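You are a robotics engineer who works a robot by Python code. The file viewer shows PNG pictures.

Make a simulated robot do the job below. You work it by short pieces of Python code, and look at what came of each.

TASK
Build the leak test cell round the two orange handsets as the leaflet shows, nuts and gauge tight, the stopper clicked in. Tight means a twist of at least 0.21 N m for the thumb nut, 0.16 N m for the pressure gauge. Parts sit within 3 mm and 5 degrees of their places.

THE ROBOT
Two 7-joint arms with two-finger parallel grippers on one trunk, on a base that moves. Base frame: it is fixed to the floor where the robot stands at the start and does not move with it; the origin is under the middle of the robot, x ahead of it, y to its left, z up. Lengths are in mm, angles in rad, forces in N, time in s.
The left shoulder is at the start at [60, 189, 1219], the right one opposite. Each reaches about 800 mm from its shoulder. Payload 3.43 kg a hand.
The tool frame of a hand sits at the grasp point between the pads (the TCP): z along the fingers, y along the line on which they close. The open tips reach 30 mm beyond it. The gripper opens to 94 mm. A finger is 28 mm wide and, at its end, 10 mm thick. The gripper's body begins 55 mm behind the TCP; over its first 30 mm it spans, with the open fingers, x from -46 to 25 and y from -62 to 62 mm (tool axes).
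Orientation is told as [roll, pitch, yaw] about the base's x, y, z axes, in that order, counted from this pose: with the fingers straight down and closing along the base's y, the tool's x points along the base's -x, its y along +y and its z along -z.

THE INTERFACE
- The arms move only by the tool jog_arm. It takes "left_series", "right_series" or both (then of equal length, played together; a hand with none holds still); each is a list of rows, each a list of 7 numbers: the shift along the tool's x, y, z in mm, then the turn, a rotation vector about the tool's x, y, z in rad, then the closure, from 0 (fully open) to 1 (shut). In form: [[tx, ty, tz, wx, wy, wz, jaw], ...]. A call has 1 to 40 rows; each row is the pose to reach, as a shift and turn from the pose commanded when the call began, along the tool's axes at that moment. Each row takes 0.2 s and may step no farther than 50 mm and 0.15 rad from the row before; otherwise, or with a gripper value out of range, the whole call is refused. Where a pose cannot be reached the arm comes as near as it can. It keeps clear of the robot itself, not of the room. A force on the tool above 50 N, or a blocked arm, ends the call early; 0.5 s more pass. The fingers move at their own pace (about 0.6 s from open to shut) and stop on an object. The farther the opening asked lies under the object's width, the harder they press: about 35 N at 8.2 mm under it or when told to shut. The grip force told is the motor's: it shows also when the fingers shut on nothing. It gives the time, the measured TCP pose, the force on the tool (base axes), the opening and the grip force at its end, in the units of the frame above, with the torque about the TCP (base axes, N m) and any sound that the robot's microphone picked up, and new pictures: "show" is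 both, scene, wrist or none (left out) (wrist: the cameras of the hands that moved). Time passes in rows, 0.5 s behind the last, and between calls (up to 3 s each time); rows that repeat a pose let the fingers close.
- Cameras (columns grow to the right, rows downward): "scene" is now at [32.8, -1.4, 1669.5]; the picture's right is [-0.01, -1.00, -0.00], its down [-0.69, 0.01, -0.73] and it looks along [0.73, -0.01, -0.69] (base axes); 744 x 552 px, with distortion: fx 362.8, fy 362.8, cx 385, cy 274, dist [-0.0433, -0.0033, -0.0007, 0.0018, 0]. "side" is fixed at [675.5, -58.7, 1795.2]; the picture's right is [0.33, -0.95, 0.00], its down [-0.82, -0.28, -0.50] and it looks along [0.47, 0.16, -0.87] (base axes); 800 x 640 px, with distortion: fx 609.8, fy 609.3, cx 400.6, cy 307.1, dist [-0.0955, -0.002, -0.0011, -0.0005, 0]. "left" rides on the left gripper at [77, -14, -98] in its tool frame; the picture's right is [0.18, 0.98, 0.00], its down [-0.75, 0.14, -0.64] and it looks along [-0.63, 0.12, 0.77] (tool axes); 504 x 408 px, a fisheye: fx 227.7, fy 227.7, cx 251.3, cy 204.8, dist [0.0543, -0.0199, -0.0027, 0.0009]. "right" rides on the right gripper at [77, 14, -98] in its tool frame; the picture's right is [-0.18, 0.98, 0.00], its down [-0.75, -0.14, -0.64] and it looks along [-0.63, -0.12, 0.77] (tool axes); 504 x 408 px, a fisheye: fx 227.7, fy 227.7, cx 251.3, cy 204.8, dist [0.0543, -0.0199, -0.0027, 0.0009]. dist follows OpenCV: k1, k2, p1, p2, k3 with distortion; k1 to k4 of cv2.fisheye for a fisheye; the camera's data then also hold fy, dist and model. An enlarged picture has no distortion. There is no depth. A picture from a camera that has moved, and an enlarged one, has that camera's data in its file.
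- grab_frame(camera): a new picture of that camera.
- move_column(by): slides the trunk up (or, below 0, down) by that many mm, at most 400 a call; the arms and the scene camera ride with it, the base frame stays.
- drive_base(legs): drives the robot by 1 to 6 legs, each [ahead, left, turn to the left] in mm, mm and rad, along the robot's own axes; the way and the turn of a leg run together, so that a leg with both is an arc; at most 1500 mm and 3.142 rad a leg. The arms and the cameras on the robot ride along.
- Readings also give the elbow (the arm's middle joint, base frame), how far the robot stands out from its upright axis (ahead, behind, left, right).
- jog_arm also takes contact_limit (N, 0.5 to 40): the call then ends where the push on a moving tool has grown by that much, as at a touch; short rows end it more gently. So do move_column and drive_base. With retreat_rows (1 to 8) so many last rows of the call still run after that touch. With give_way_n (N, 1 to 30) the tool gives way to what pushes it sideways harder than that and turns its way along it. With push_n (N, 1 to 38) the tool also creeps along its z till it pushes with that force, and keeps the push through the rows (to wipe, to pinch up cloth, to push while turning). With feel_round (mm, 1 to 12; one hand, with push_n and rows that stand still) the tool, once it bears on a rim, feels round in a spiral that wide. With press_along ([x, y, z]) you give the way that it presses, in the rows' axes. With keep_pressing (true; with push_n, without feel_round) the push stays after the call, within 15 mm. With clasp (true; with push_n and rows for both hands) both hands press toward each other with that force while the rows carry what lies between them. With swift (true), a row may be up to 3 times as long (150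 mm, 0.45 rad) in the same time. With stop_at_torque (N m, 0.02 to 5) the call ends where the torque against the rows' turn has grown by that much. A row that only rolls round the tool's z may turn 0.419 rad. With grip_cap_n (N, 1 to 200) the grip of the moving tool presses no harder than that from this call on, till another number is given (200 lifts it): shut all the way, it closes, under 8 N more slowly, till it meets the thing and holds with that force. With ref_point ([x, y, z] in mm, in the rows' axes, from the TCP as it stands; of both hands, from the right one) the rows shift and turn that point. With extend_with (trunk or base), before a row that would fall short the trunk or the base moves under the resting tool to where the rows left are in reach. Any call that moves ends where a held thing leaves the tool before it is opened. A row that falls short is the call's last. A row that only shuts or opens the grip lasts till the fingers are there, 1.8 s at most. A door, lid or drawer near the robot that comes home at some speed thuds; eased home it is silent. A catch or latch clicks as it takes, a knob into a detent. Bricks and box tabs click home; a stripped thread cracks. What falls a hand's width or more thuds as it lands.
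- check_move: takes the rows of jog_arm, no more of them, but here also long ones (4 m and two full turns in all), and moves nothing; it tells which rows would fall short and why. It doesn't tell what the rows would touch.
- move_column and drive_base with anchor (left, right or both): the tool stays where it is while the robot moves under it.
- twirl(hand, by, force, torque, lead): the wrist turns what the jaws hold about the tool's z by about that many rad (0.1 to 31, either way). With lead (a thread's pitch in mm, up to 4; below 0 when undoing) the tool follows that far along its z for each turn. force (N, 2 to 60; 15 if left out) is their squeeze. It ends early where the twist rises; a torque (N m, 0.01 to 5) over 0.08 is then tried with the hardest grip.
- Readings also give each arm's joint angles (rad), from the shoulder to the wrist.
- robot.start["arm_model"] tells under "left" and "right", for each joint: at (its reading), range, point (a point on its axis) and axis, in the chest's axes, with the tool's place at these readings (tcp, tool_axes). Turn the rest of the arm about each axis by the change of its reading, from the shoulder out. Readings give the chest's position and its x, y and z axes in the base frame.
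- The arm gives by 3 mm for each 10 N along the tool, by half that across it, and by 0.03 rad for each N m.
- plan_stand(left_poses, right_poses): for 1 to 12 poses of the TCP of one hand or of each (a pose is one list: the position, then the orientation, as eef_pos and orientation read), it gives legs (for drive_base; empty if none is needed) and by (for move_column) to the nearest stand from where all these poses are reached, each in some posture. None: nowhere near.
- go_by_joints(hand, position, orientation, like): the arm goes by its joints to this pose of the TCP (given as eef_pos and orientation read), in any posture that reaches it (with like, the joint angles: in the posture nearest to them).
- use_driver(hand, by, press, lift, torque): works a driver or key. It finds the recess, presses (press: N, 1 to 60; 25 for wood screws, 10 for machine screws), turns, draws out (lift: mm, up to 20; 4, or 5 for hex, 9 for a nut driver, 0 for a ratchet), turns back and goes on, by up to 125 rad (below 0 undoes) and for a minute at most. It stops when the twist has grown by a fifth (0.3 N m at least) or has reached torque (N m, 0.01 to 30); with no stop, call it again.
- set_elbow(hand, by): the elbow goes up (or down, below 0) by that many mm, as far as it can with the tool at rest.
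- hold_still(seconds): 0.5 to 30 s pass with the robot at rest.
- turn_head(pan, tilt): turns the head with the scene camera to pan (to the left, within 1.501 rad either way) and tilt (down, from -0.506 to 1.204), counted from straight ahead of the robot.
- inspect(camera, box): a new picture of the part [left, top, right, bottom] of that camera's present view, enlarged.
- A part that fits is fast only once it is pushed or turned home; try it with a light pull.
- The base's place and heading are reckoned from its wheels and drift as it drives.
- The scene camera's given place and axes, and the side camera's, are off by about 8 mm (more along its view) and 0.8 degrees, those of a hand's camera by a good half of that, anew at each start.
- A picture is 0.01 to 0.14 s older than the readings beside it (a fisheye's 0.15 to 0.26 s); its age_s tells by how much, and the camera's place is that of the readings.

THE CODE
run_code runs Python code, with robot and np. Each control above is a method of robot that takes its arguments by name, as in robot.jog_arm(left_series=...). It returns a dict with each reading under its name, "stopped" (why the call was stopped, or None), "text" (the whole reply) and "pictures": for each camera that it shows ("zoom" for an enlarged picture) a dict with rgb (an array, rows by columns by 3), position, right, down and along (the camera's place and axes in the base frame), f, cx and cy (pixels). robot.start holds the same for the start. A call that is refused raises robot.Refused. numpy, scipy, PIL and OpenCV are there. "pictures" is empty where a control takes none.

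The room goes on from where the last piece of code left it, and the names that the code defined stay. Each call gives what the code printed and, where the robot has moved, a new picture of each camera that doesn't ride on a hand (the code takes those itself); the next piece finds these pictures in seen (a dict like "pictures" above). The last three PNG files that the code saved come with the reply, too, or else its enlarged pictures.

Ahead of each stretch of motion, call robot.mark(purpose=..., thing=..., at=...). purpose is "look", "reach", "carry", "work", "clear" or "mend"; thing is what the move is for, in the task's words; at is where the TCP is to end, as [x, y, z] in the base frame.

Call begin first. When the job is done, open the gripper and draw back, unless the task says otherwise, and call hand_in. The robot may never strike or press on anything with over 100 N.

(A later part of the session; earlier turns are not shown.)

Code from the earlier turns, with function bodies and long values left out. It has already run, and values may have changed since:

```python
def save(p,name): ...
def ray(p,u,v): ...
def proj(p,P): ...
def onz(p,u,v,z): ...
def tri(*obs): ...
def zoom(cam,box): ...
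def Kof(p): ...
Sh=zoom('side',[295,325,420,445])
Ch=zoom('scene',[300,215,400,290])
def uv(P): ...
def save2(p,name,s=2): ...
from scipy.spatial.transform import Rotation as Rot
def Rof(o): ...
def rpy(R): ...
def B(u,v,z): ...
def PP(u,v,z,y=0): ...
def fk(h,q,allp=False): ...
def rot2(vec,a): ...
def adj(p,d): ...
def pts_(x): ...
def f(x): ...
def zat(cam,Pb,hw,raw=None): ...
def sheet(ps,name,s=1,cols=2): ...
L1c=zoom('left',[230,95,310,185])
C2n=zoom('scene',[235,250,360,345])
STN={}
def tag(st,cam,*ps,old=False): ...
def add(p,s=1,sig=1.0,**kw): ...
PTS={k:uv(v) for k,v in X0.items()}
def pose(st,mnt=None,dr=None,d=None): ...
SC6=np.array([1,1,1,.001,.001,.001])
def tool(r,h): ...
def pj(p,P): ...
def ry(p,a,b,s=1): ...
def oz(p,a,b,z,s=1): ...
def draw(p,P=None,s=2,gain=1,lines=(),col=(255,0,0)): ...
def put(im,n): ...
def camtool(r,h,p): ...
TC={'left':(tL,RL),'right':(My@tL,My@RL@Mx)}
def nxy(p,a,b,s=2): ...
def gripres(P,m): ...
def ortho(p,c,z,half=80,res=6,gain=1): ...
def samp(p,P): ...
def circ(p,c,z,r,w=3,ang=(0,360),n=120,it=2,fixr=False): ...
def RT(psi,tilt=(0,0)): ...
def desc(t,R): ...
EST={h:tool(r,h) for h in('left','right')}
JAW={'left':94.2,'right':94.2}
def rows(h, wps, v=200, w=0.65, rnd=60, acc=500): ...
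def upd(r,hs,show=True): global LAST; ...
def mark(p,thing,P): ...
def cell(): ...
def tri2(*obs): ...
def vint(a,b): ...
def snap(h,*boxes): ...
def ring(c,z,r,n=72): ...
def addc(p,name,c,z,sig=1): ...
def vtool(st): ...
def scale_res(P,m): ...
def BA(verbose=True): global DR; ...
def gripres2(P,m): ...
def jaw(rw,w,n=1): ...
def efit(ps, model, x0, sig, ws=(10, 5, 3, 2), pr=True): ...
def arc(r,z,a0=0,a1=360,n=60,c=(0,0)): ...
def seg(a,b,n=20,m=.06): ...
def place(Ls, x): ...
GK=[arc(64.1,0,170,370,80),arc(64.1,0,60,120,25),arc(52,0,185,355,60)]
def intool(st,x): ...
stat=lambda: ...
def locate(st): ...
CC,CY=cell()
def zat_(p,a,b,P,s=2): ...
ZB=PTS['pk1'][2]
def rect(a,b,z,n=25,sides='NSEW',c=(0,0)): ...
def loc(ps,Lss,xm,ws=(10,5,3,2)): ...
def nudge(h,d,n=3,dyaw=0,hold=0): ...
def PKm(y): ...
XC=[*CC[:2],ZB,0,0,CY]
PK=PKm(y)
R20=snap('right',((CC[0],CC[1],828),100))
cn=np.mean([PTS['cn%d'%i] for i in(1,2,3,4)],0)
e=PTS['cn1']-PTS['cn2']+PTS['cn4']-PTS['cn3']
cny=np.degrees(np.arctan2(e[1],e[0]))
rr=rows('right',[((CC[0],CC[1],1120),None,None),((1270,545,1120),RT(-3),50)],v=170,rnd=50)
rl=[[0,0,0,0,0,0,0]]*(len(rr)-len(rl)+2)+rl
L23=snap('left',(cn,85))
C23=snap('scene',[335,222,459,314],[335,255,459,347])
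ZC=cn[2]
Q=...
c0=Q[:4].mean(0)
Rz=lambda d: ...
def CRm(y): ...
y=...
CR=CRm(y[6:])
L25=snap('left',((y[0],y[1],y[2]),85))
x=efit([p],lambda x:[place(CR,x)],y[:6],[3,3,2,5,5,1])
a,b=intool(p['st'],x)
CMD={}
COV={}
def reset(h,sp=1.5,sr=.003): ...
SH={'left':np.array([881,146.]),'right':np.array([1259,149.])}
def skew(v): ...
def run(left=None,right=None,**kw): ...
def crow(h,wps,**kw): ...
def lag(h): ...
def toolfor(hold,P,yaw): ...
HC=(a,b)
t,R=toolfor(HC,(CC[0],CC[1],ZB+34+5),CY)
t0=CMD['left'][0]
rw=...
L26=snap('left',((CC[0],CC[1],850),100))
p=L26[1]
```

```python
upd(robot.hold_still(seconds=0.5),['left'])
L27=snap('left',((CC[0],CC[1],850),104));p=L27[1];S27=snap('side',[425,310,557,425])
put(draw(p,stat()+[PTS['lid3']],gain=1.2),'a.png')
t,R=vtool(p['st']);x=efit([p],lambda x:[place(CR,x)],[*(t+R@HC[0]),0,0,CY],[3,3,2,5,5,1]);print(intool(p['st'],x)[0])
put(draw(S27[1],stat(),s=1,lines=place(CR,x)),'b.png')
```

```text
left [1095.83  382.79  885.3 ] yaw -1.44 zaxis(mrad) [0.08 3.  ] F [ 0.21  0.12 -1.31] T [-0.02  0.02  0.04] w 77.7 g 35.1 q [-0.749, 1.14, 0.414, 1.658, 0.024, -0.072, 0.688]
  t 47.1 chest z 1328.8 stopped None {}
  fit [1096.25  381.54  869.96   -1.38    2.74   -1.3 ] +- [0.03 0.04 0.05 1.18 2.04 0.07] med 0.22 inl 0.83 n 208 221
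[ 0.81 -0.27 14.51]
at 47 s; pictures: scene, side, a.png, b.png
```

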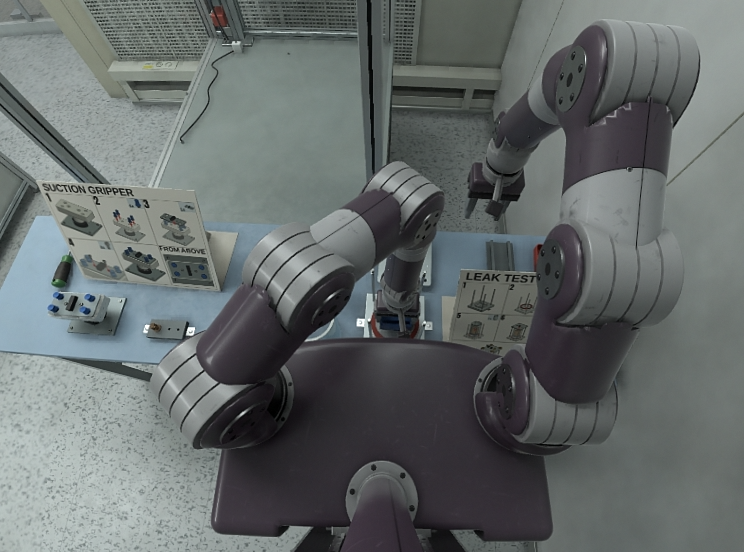

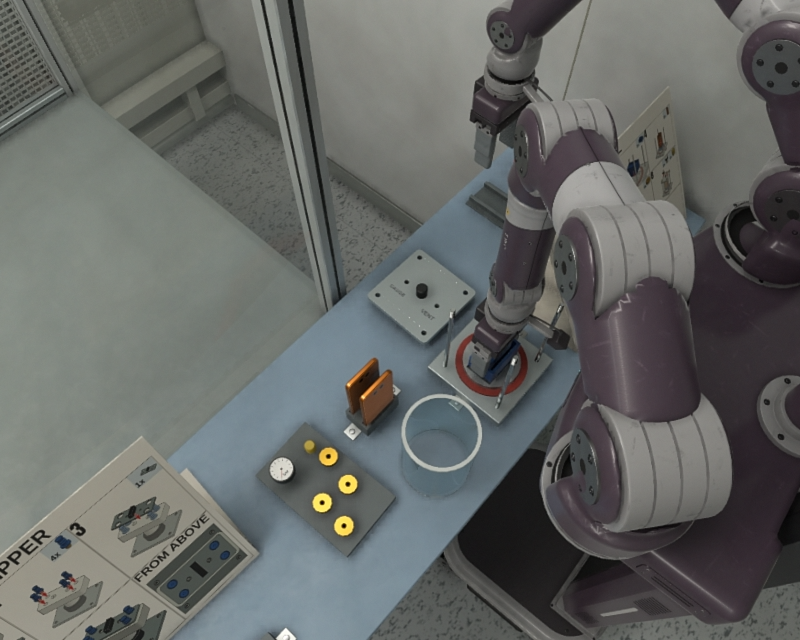

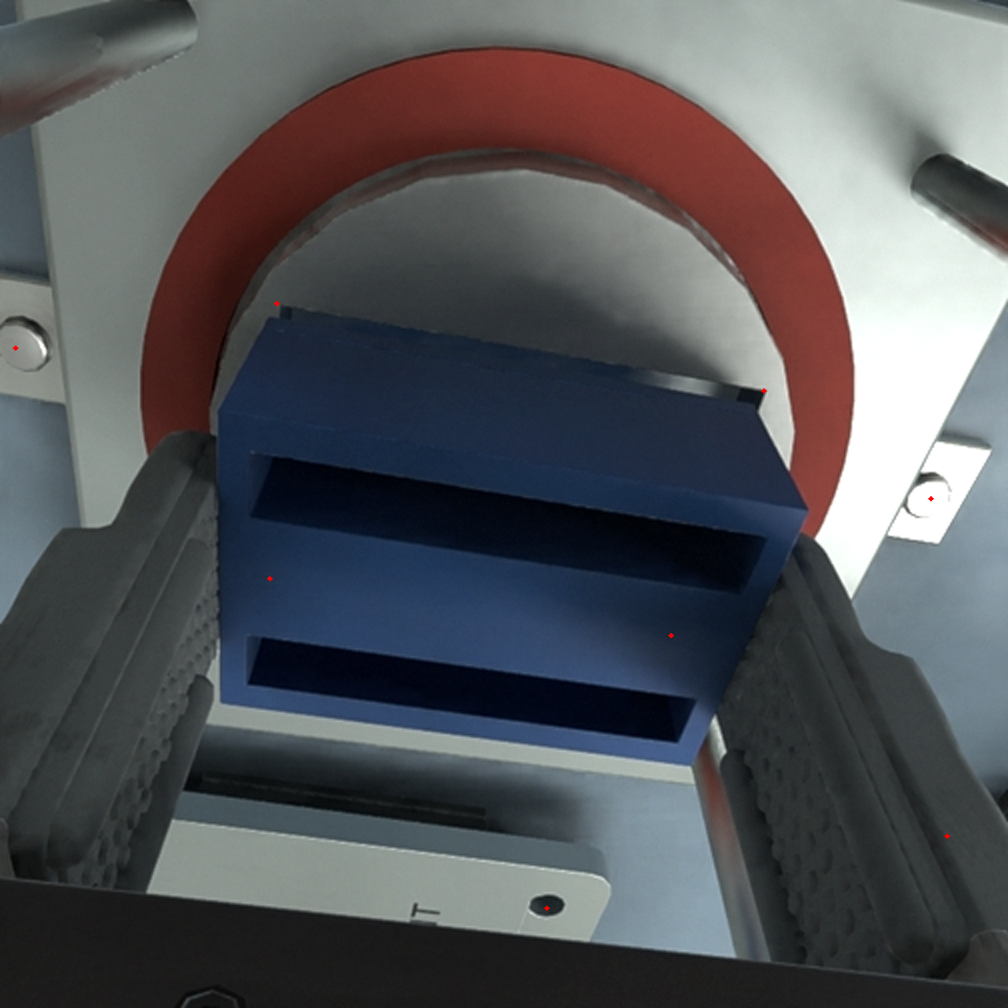

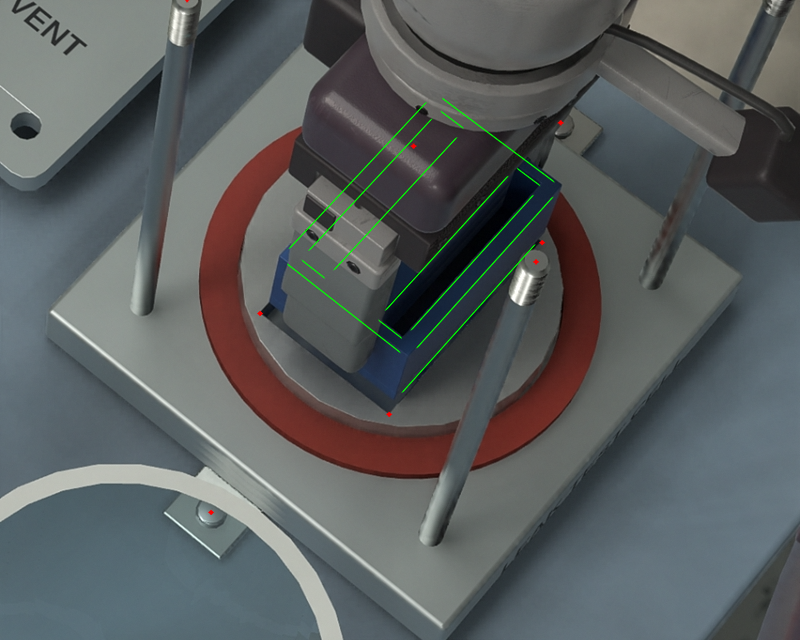

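```python
add(p,2,sig=1.5,pk4=(281,305),pk3=(765,389),bscr2=(20,345),bscr=(929,496),lid3=(547,905));locate(p['st']);lag('left')
t,R=EST['left'];x=efit([p],lambda x:[place(CR,x)],[*(t+R@HC[0]),0,0,CY],[3,3,2,5,5,1])
print(place([np.array([[0,0,-34.]])],x),CC,CY)
cs_=place([np.array([[38.7,-24.65,0],[-38.7,-24.65,0],[-38.7,24.65,0]])],x)[0]
print(np.array([oz(S27[1],a,b,x[2]) for a,b in((561,186),(409,352),(277,251))])-cs_)
```

```text
L27 d [ 0.63 -0.32  1.11  0.65  0.73  0.77] res [-0.  -1.2 -0.4  0.3 -0.   0.9  0.4  0.5  0.2 -0.3]
[1096.51  382.07  885.65] yaw -1.42 zaxis(mrad) [-0.91  1.69]
  actual-cmd tang 1.56 rad 0.79 z 0.54
  fit [1096.74  381.28  871.13   -0.79    3.29   -1.25] +- [0.03 0.04 0.05 1.18 2.04 0.07] med 0.21 inl 0.83 n 208 221
[array([[1096.63,  381.25,  837.13]])] [1094.63  381.89 1019.35] -0.9720051215166862
[[-0.92  0.23  0.11]
 [ 0.92  0.8  -0.15]
 [ 0.38  2.09 -0.11]]
at 47 s; pictures: none, as the robot has not moved
```

```python
PKF=[PK[1],arc(64.1,823-ZB,175,235,25,c=(0.98,0.2)),arc(64.1,823-ZB,305,365,25,c=(0.98,0.2)),arc(52,823-ZB,235,305,25,c=(0.98,0.2))]
d_=STN[p['st']]['d'].copy();loc([p],[PKF],XC,ws=(8,4,3,2));STN[p['st']]['d']=d_
r=run(left=nudge('left',(-2.0,0.4,-3),3,dyaw=0.15,hold=2))
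L=snap('left',((CC[0],CC[1],850),104));p=L[1];loc([p],[PKF],XC,ws=(8,4,3,2));lag('left')
t,R=EST['left'];x=efit([p],lambda x:[place(CR,x)],[*(t+R@HC[0]),0,0,CY],[3,3,2,5,5,1]);print(place([np.array([[0,0,-34.]])],x),CC,CY)
put(draw(p,stat()+[PTS['lid3']],gain=1.2,lines=place(PKF,XC)),'a.png')
```

```text
fit [1093.94  381.86  831.63    0.35   -0.43   -0.98] +- [0.04 0.03 0.09 1.8  1.61 0.1 ] med 0.11 inl 0.97 n 100 100
  L27 [1096.72  382.39  884.74] yaw -1.46 zaxis(mrad) [-0.61  0.69]
left [1093.61  383.71  883.2 ] yaw -0.75 zaxis(mrad) [-2.    0.03] F [ 0.46 -0.03 -1.02] T [ 0.03 -0.01 -0.01] w 77.7 g 35.3 q [-0.74, 1.145, 0.419, 1.656, 0.019, -0.079, 0.695]
  t 48.2 chest z 1328.8 stopped None {"left joints allow a turn about the tool's z of": [3.665, -5.061]}
  cmd left [1093.2   383.25  882.59] yaw -0.95 zaxis(mrad) [-0.84  1.78] innov [ 0.78  0.78  1.09 -2.76  1.69  5.26]
  fit [1093.24  380.86  831.63    0.18   -0.05   -1.07] +- [0.04 0.03 0.09 1.8  1.59 0.1 ] med 0.1 inl 0.97 n 100 100
  L29 [1093.15  382.41  882.15] yaw -0.74 zaxis(mrad) [-2.94 -2.05]
  actual-cmd tang 0.52 rad -0.66 z -0.43
  fit [1093.32  381.54  867.63   -2.9     2.67   -0.7 ] +- [0.03 0.04 0.05 1.2  2.07 0.07] med 0.25 inl 0.83 n 211 221
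[array([[1093.23,  381.44,  833.63]])] [1094.63  381.89 1019.35] -0.9720051215166862
at 48 s; pictures: scene, side, a.png
```

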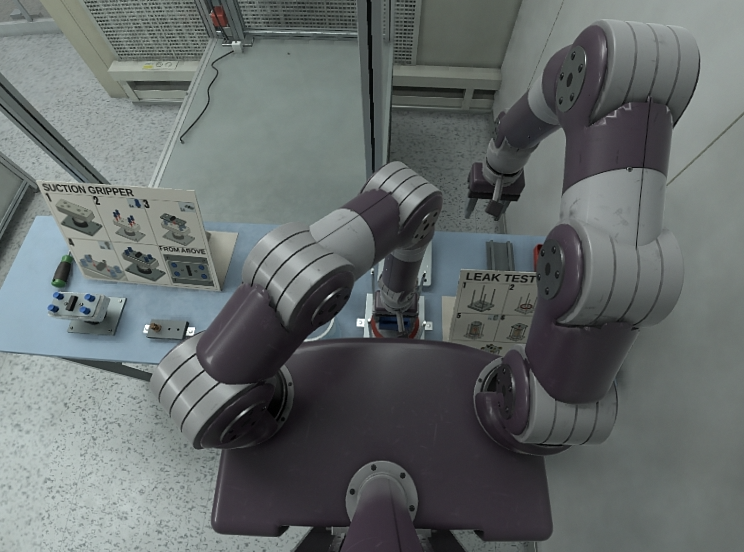

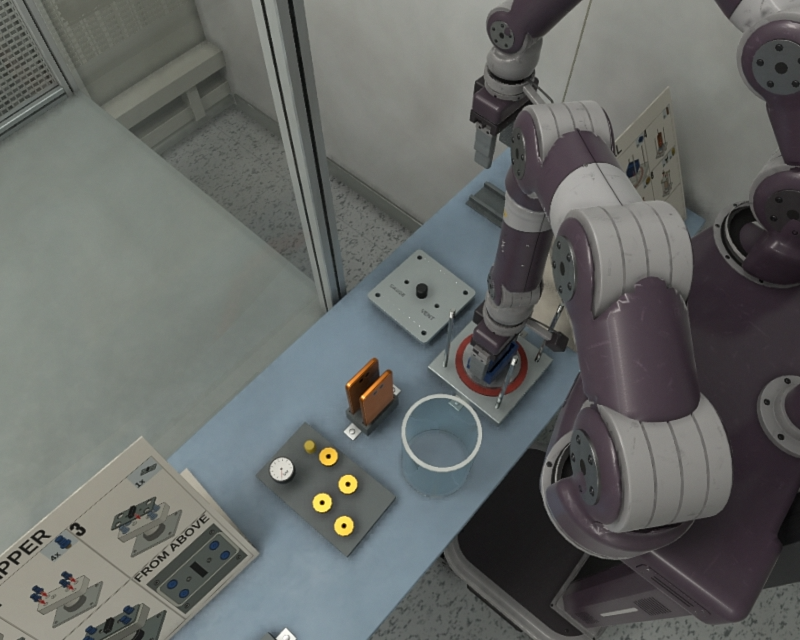

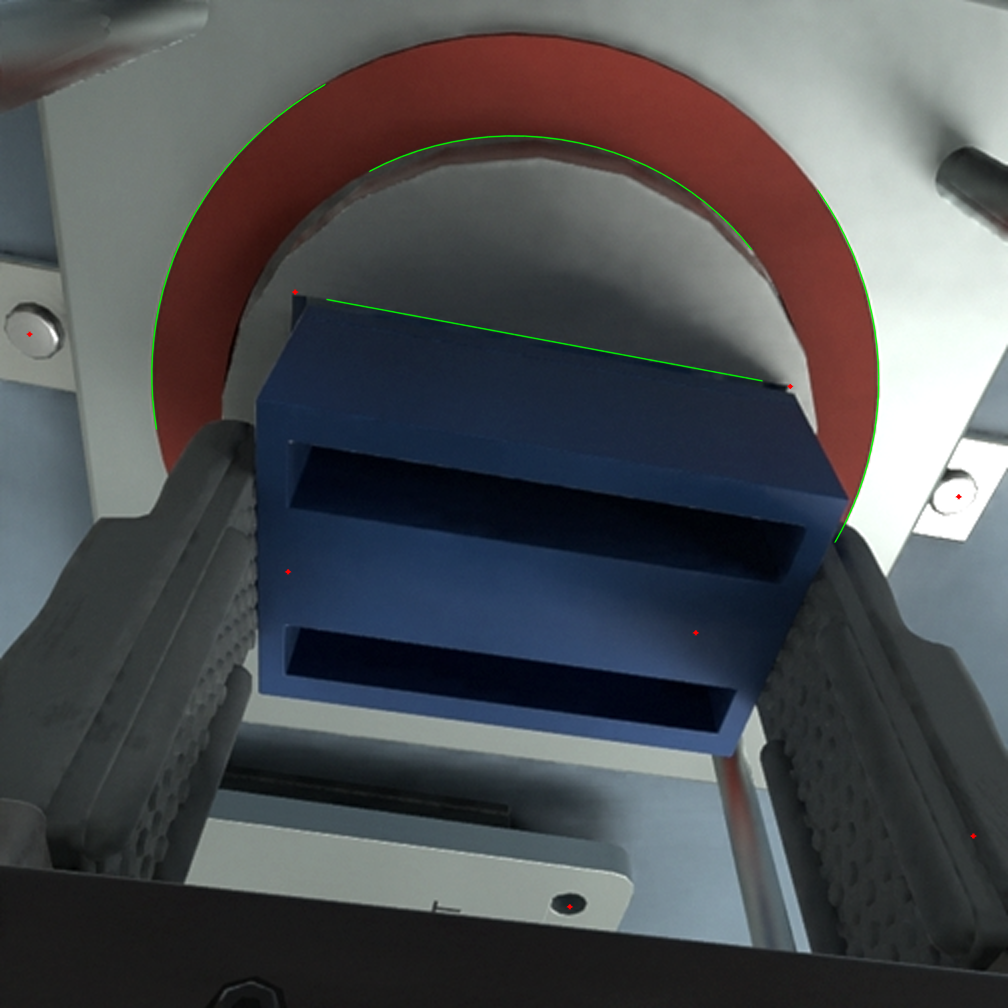

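```python
def path(h,ds,dyaw=0):
    R=CMD[h][1];j=float(np.clip(1-JAW[h]/94.2,0,1));w=R.T@np.array([0,0,np.radians(dyaw)])
    return [[*map(float,R.T@np.array(d,float)),*map(float,w),j] for d in ds]
r=run(left=path('left',[(.6,.2,0),(1.1,.4,-.5),(1.1,.4,-1.5),(1.1,.4,-3),(1.1,.4,-5),(1.1,.4,-8),(1.1,.4,-11),(1.1,.4,-13),(1.1,.4,-14.5),(1.1,.4,-16)]),contact_limit=5)
L=snap('left',((CC[0],CC[1],845),104));p=L[1];loc([p],[PKF[1:]],XC,ws=(8,4,3,2));lag('left')
t,R=EST['left'];x=efit([p],lambda x:[place(CR[:-1],x)],[*(t+R@HC[0]),0,0,CY],[3,3,2,15,15,1])
put(draw(p,gain=1.2),'a.png')
```

```text
left [1093.67  383.31  880.2 ] yaw -0.92 zaxis(mrad) [0. 0.] F [ 0.41  0.06 -1.2 ] T [ 0.02 -0.01 -0.01] w 77.7 g 34.9 q [-0.742, 1.152, 0.419, 1.648, 0.009, -0.079, 0.705]
  t 49.9 chest z 1328.7 stopped stopped in row 6 (left hand): the force on the tool changed by as much as was asked; the commanded pose now lies on the row's line, as far along as the tool got {"left joints allow a turn about the tool's z of": [6.283, -5.061], 'stopped in row 6 (left hand)': "the force on the tool changed by as much as was asked; the commanded pose now lies on the row's line, as far along as the tool got"}
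  fit [1094.02  381.3   830.74    0.69   -0.57   -0.96] +- [0.04 0.03 0.1  1.88 1.59 0.25] med 0.1 inl 0.96 n 75 75
  L30 [1094.42  383.14  880.11] yaw -0.90 zaxis(mrad) [-0.23 -1.14]
  actual-cmd tang 0.67 rad 0.39 z -0.09
  fit [1094.63  382.24  865.62   -3.2    -0.52   -0.89] +- [0.04 0.05 0.06 1.61 2.31 0.08] med 0.23 inl 0.79 n 194 196
at 50 s; pictures: scene, side, a.png
```

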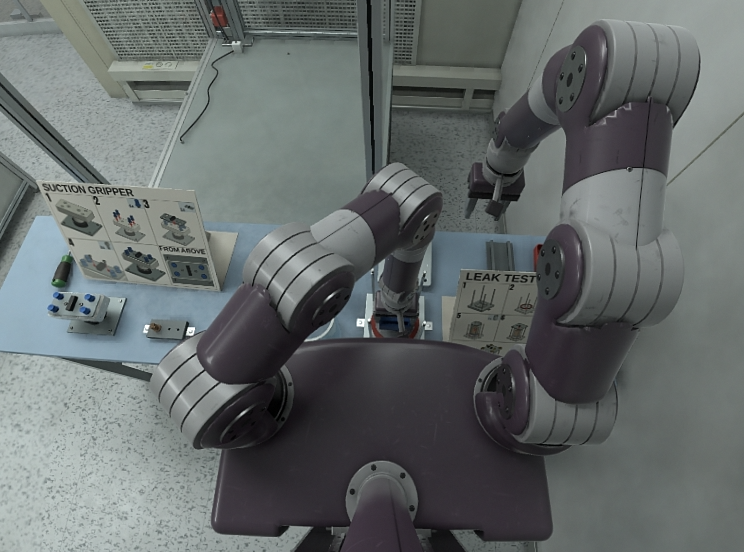

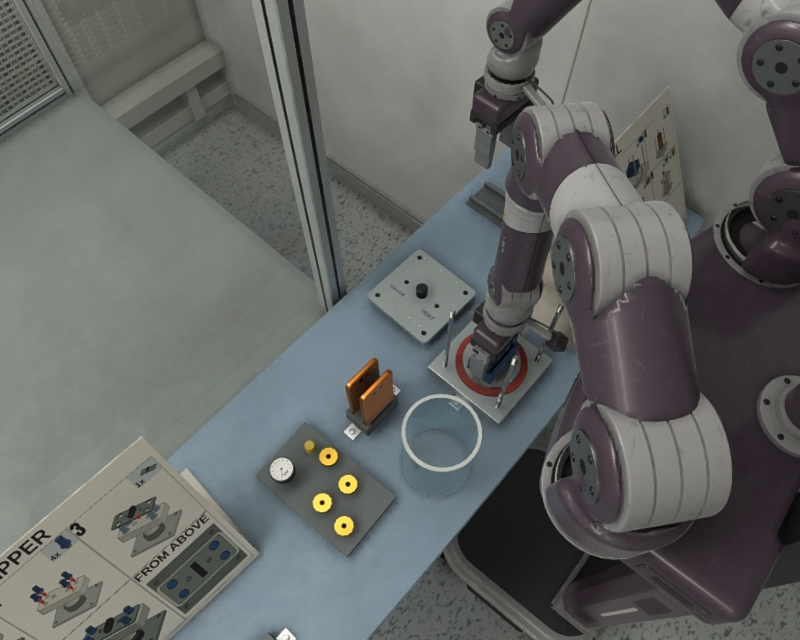

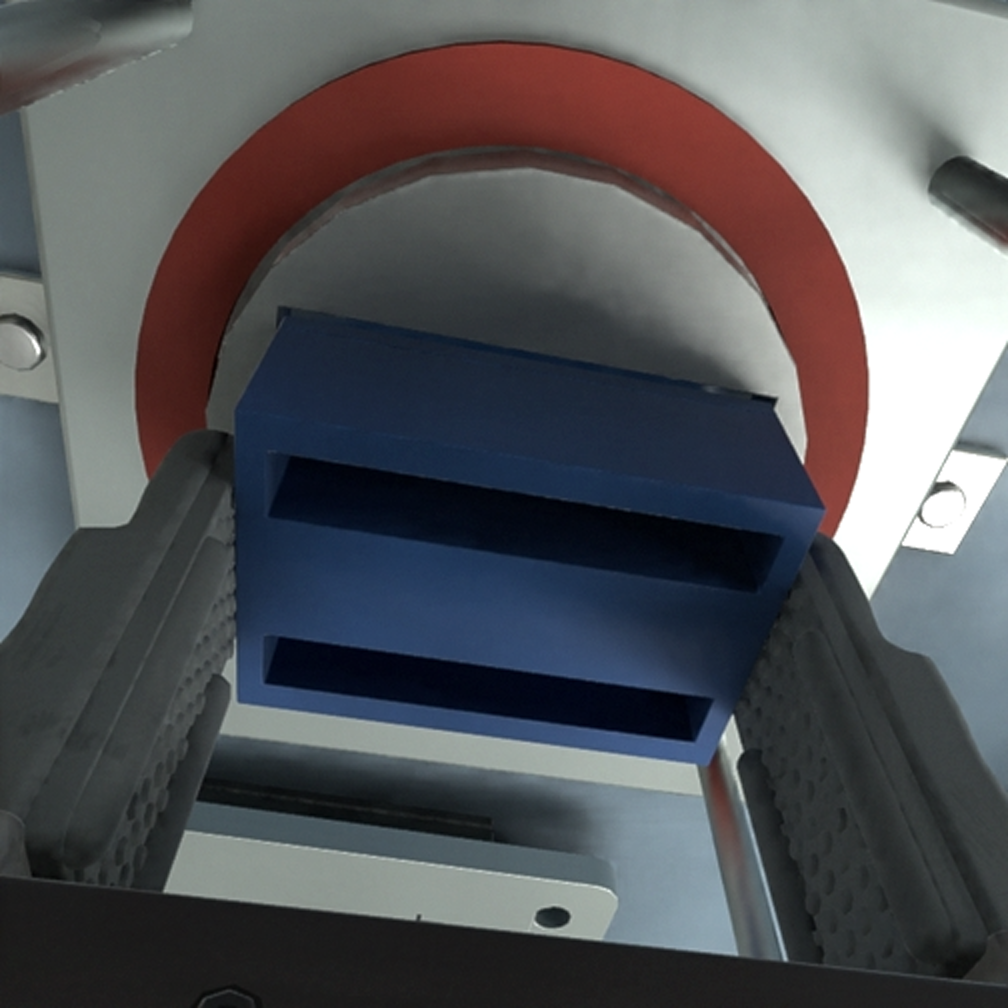

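```python
r=run(left=path('left',[(0,-.2,-z) for z in(1,2.5,4.5,7,9.5,11.5,13,14.5,16)]),contact_limit=6)
L=snap('left',((CC[0],CC[1],845),104));p=L[1];loc([p],[PKF[1:]],XC,ws=(8,4,3,2));lag('left')
t,R=EST['left'];x=efit([p],lambda x:[place(CR[:-1],x)],[*(t+R@HC[0]),0,0,CY],[3,3,2,15,15,1])
put(draw(p,gain=1.2),'a.png')
```

```text
left [1093.39  383.19  869.5 ] yaw -1.04 zaxis(mrad) [2.04 1.96] F [ 2.71  0.26 -0.7 ] T [ 0.01 -0.11 -0.07] w 77.7 g 34.6 q [-0.74, 1.189, 0.421, 1.614, -0.007, -0.086, 0.717]
  t 52.1 chest z 1327.4 stopped stopped in row 9 (left hand): the force on the tool changed by as much as was asked; the commanded pose now lies on the row's line, as far along as the tool got {"left joints allow a turn about the tool's z of": [6.283, -5.061], 'stopped in row 9 (left hand)': "the force on the tool changed by as much as was asked; the commanded pose now lies on the row's line, as far along as the tool got"}
  fit [1094.7   382.06  831.82    0.64   -0.54   -0.96] +- [0.04 0.03 0.09 1.82 1.48 0.25] med 0.1 inl 0.97 n 74 75
  L31 [1094.15  382.5   868.55] yaw -0.97 zaxis(mrad) [ 2.02 -0.41]
  actual-cmd tang 1.02 rad -0.00 z -0.95
  fit [1094.54  381.47  854.26   -5.06    2.4    -0.75] +- [0.03 0.05 0.06 1.53 2.27 0.08] med 0.3 inl 0.84 n 195 196
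at 52 s; pictures: scene, side, a.png
```

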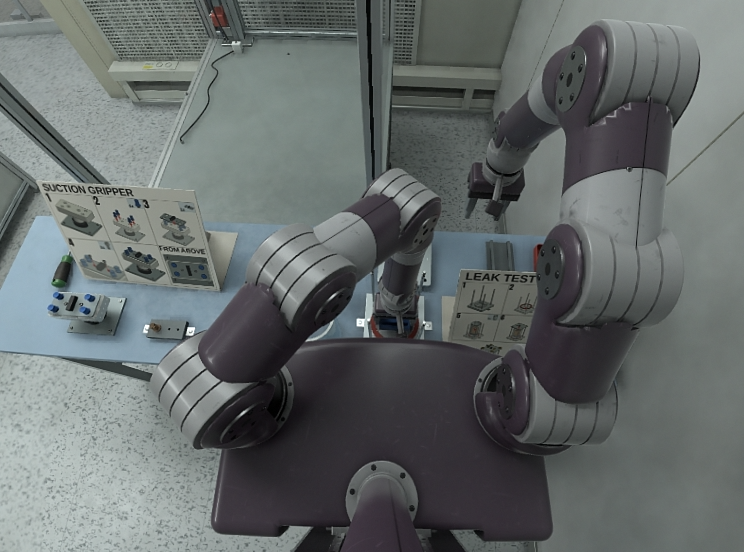

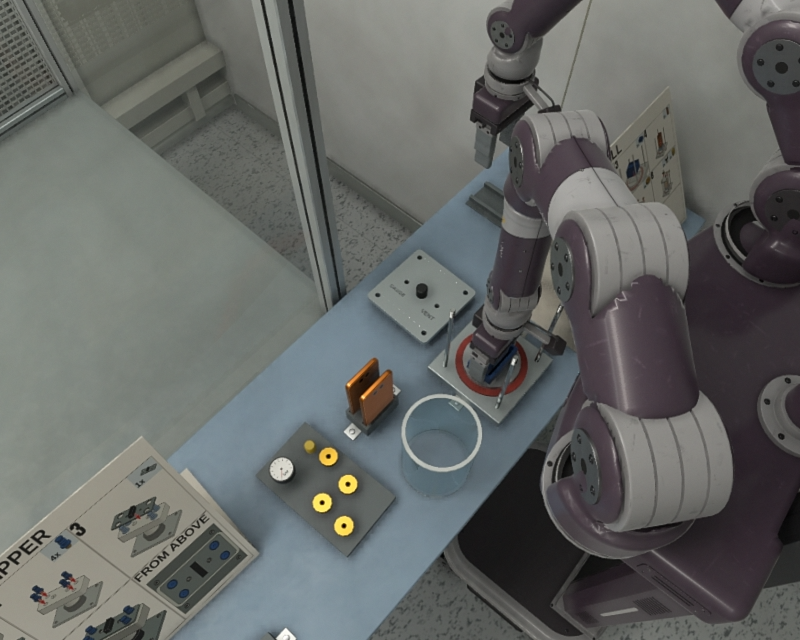

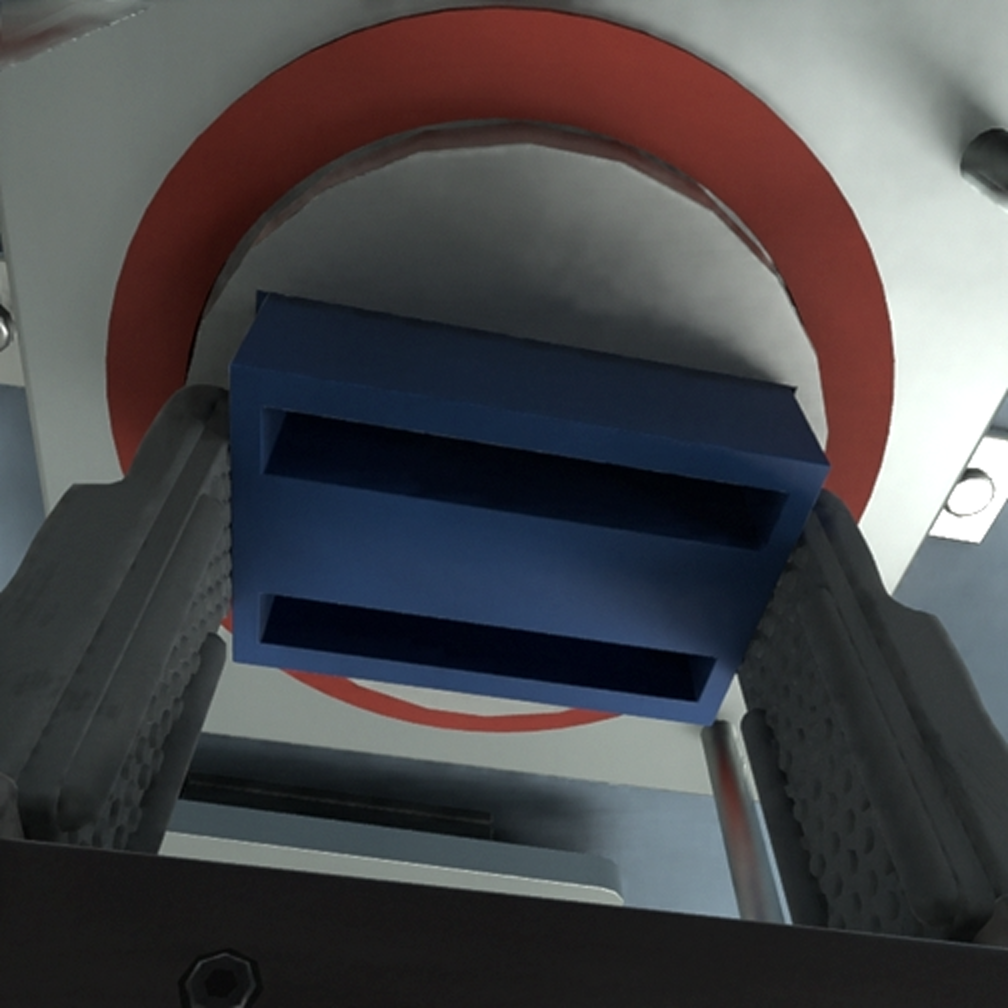

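```python
XCR=x.copy()
S=snap('side',[295,325,420,445]);print(np.abs(S[1]['rgb'][170:600,330:630].astype(int)-Sh['rgb'][170:600,330:630]).mean())
print('near lenses',tri2((Sh,495,359),(C2n,471,136),(Ch,398.5,201)),tri2((Sh,528,324.5),(C2n,503.5,138),(Ch,411.5,184)))
print('far lenses',tri2((Sh,420,293),(C2n,480,73),(Ch,339,184)),tri2((Sh,453,260),(C2n,512,75),(Ch,353,167)))
def box(a,b,z0,z1): 
    return rect(a,b,z1,2)+[seg((sx*a,sy*b,z0),(sx*a,sy*b,z1),2,0) for sx in(-1,1) for sy in(-1,1)]
hc=(PTS['hsscr']+PTS['hsscr2'])/2;e=PTS['hsscr2']-PTS['hsscr'];hy=np.degrees(np.arctan2(e[1],e[0]));print(hc,hy,PTS['hs1'],PTS['hs2'])
Ls=[]
for s in(-15,15): Ls+=place([L+[0,s,0] for L in box(34,4.2,834,944)],[*hc[:2],0,0,0,hy])
put(draw(S[1],s=1,lines=Ls),'a.png');put(draw(C2n,s=1,lines=Ls),'b.png');put(draw(L1c,lines=Ls),'c.png')
```

```text
10.191074935400517
near lenses (array([889.01, 465.89, 931.97]), [0.2, 0.1, 0.1]) (array([903.07, 465.85, 931.63]), [0.1, 0.3, 0.2])
far lenses (array([889.71, 496.05, 932.14]), [0.2, 0.1, 0.1]) (array([903.69, 495.8 , 932.02]), [0.2, 0.2, 0.0])
[896.48 485.27 805.85] -1.050882125374013 [858.1  510.52 834.08] [857.57 461.43 834.68]
at 52 s; pictures: a.png, b.png, c.png
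```

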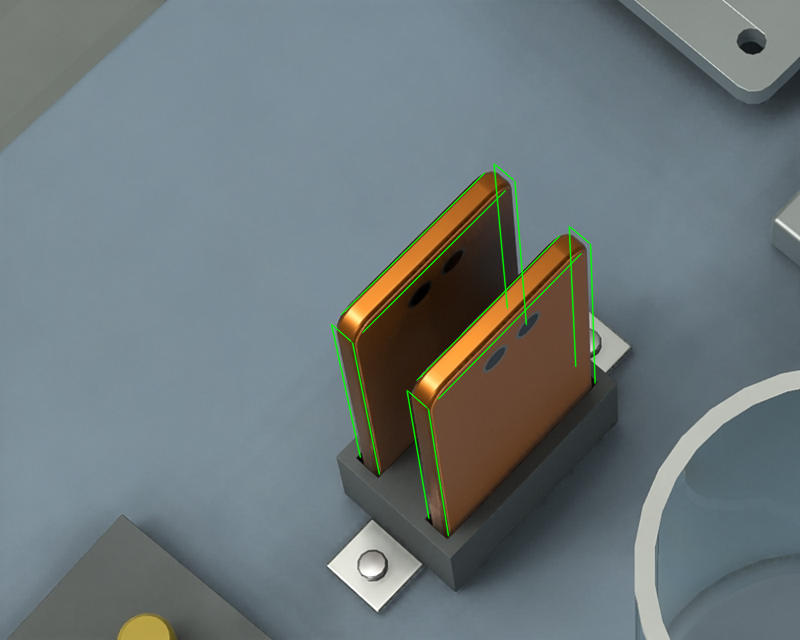

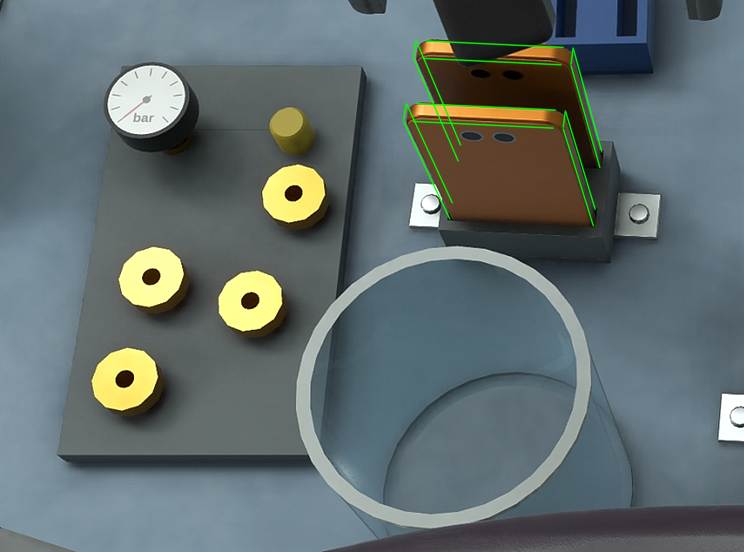

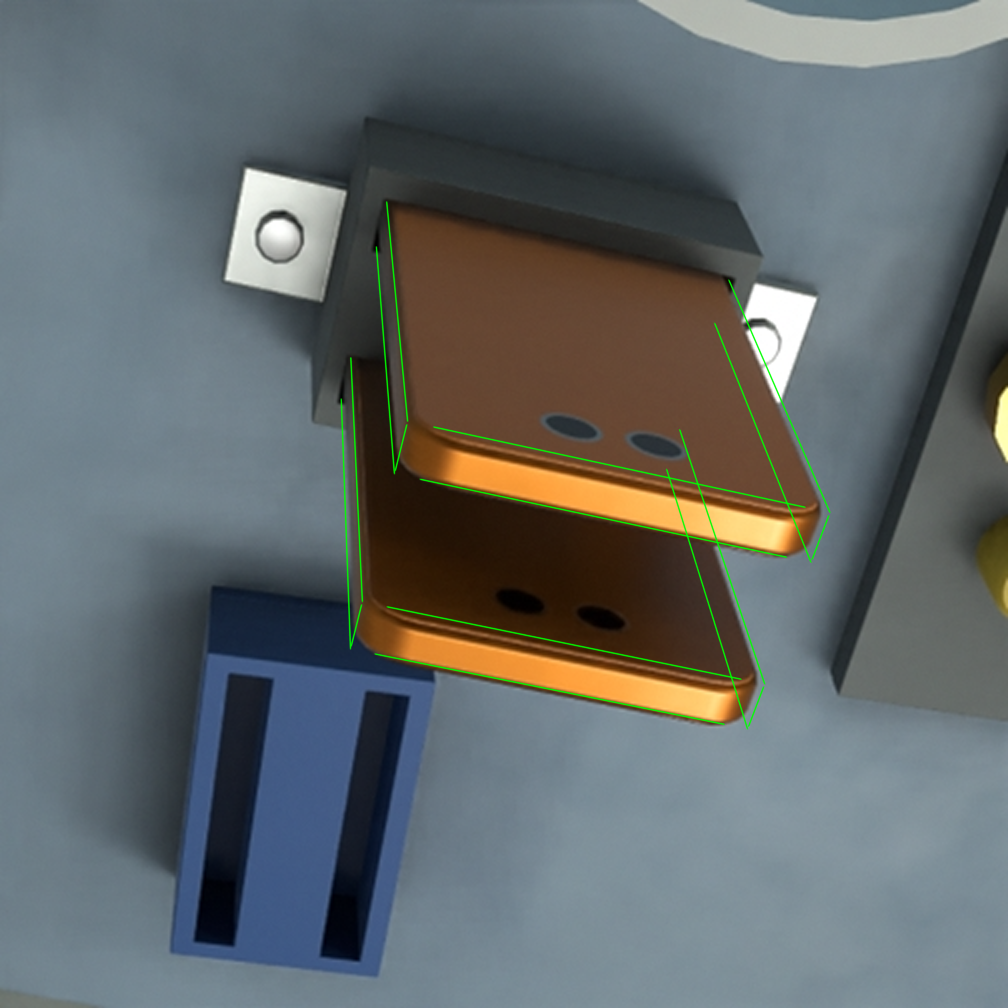

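```python
HF=np.array([896.75,500.2,944]);HN=np.array([896.2,470.2,944])
t0=CMD['left'][0]
mark('clear','blue cradle',(t0[0],t0[1],1080))
run(left=[[0,0,0,0,0,0,1-88/94.2]])
mark('reach','rear handset',HF-[0,0,5])
t0=CMD['left'][0]
rw=crow('left',[((t0[0],t0[1],1095),None,None),((HF[0],HF[1],1085),RT(hy),None),(HF-[0,0,5],None,None)],v=180,rnd=[35,60])
r=run(left=rw+[rw[-1]])
L=snap('left',(HF-[0,0,40],110));p=L[1]
put(draw(p,[PTS['hsscr'],PTS['hsscr2']],gain=1.3,lines=Ls),'a.png')
```

```text
left [1092.4   383.22  869.  ] yaw -1.04 zaxis(mrad) [ 2.   -0.04] F [ 1.26  0.22 -0.35] T [-0.03  0.01  0.02] w 88.1 g 0.0 q [-0.738, 1.187, 0.421, 1.616, -0.01, -0.086, 0.717]
  t 52.7 chest z 1328.0 stopped None {"left joints allow a turn about the tool's z of": [6.283, -5.061]}
  cmd left [1092.9   383.2   869.15] yaw -1.04 zaxis(mrad) [2.02 0.96] innov [-0.98  0.03 -0.5  -2.    0.04  0.  ]
left [895.26 498.55 938.4 ] yaw -1.04 zaxis(mrad) [0. 0.] F [ 0.24  0.21 -0.1 ] T [-0.04  0.01  0.  ] w 88.1 g 0.1 q [-0.054, 0.983, 0.403, 1.667, -0.007, 0.087, 0.03]
  t 56.7 chest z 1327.9 stopped None {"left joints allow a turn about the tool's z of": [3.142, -2.967]}
  cmd left [896.2  499.58 938.72] yaw -1.02 zaxis(mrad) [ 0.27 -0.02] innov [-1.49 -1.65 -0.6  -0.    0.    0.24]
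at 57 s; pictures: scene, side, a.png
```

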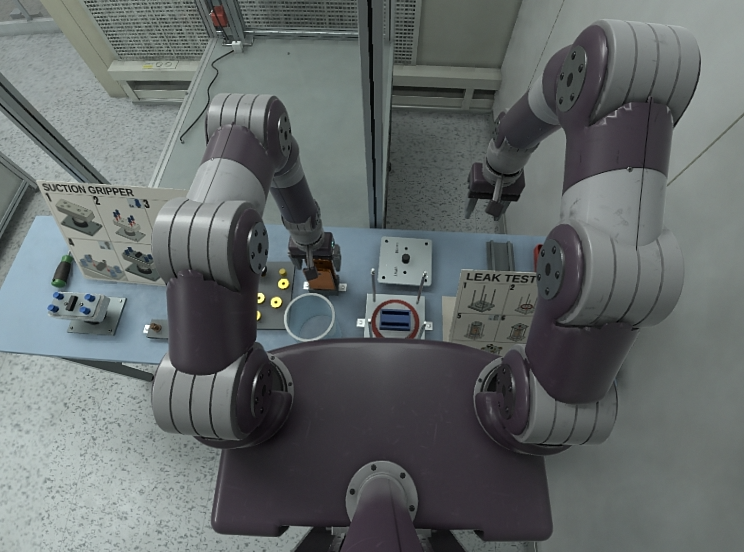

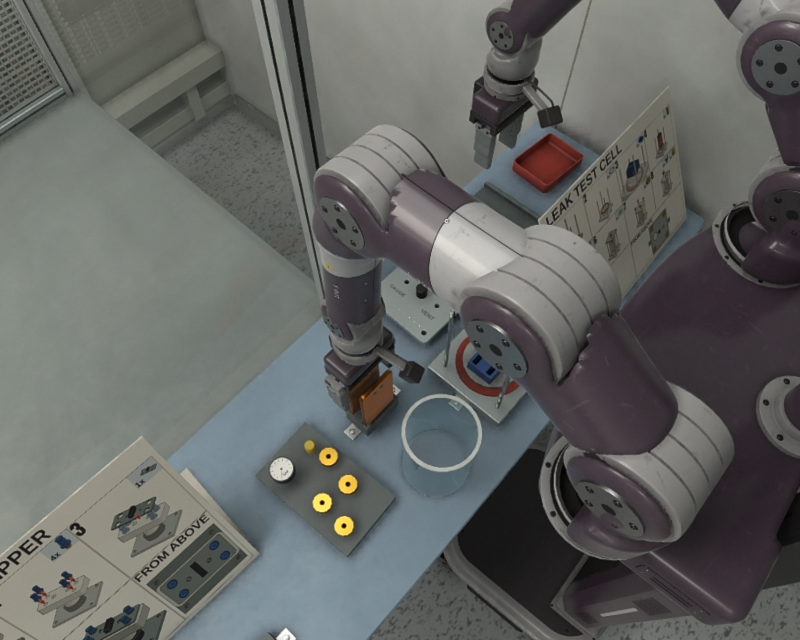

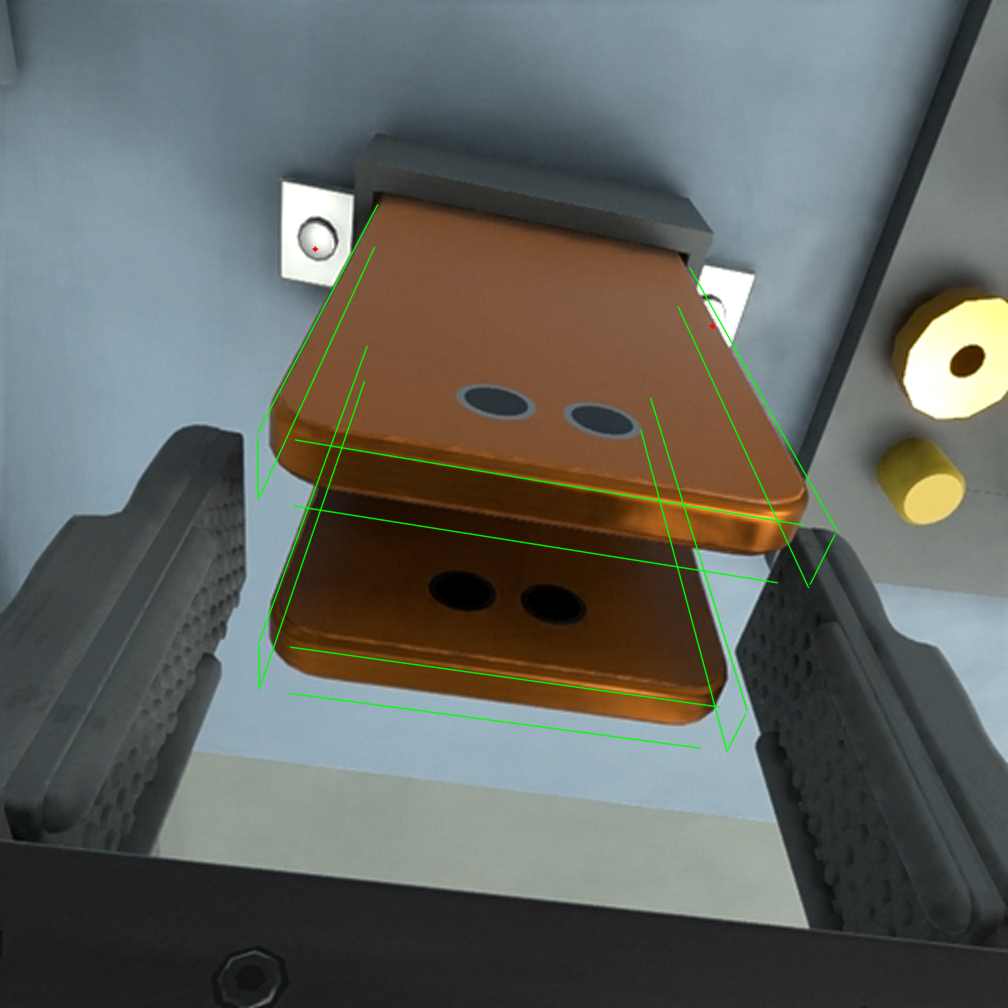

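```python
PTS.update(nl1=np.array([889.01,465.95,931.9]),nl2=np.array([903.07,465.75,931.9]),fl1=np.array([889.7,496.05,932]),fl2=np.array([903.7,495.8,932]))
add(p,2,sig=1.5,nl2=(496,402),nl1=(602,420.5),fl2=(462.5,591),fl1=(553.5,604),hsscr2=(317,239),n1=(967,360),stop=(934,501));locate(p['st']);lag('left')
assert np.linalg.norm(EST['left'][0][:2]-HF[:2])<2.5
r=run(left=jaw(jaw([[0]*7],74)[1:],56,2))
L=snap('left',(HF-[0,0,40],110));p=L[1];LH1=L
put(draw(p,[PTS[k] for k in('hsscr2','nl1','nl2','fl1','fl2')],gain=1.3),'a.png')
C=snap('scene',[335,255,459,347]);loc([C[1]],[[arc(64.1,823-ZB,0,180,60,c=(.98,.2))]+[arc(3,1019.35-ZB,0,360,20,c=(a,b)) for a in(-58,58) for b in(-58,58)]],XC,ws=(3,2,1.5))
XCR=efit([C[1]],lambda x:[place(CR[:-1],x)],XCR,[1,1,.2,1,1,1],ws=(3,2));put(draw(C[1],s=1,lines=place(CR[:-1],XCR)),'b.png')
```

```text
L33 d [-0.92  1.26  4.63 -0.88 -2.03  0.19] res [ 0.2 -0.2  0.7 -0.1 -0.4  0.3 -0.3  0.8 -0.4 -0.1  0.5  0.5 -0.5 -1.4]
[895.32 499.74 943.18] yaw -0.97 zaxis(mrad) [ 1.   -2.96]
  actual-cmd tang -0.89 rad 0.12 z 4.46
left [894.8  500.96 938.6 ] yaw -1.04 zaxis(mrad) [-0.04 -2.  ] F [ 0.1  -0.06  0.3 ] T [-0.04 -0.04  0.04] w 67.5 g 35.2 q [-0.054, 0.984, 0.401, 1.663, -0.003, 0.094, 0.028]
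  t 57.9 chest z 1327.9 stopped None {"left joints allow a turn about the tool's z of": [3.142, -2.967]}
  cmd left [895.85 499.96 938.66] yaw -1.03 zaxis(mrad) [ 0.25 -0.56] innov [-1.39  1.38 -0.12 -1.98  0.31 -0.25]
  fit [1094.38  381.73  832.31   -1.11    0.95   -0.96] +- [0.04 0.11 0.27 0.26 0.26 0.02] med 0.1 inl 0.99 n 140 140
  fit [1094.31  381.73  854.75   -3.79    2.22   -0.81] +- [0.03 0.07 0.19 0.98 0.99 0.07] med 0.41 inl 0.88 n 196 196
at 58 s; pictures: scene, side, a.png, b.png
```

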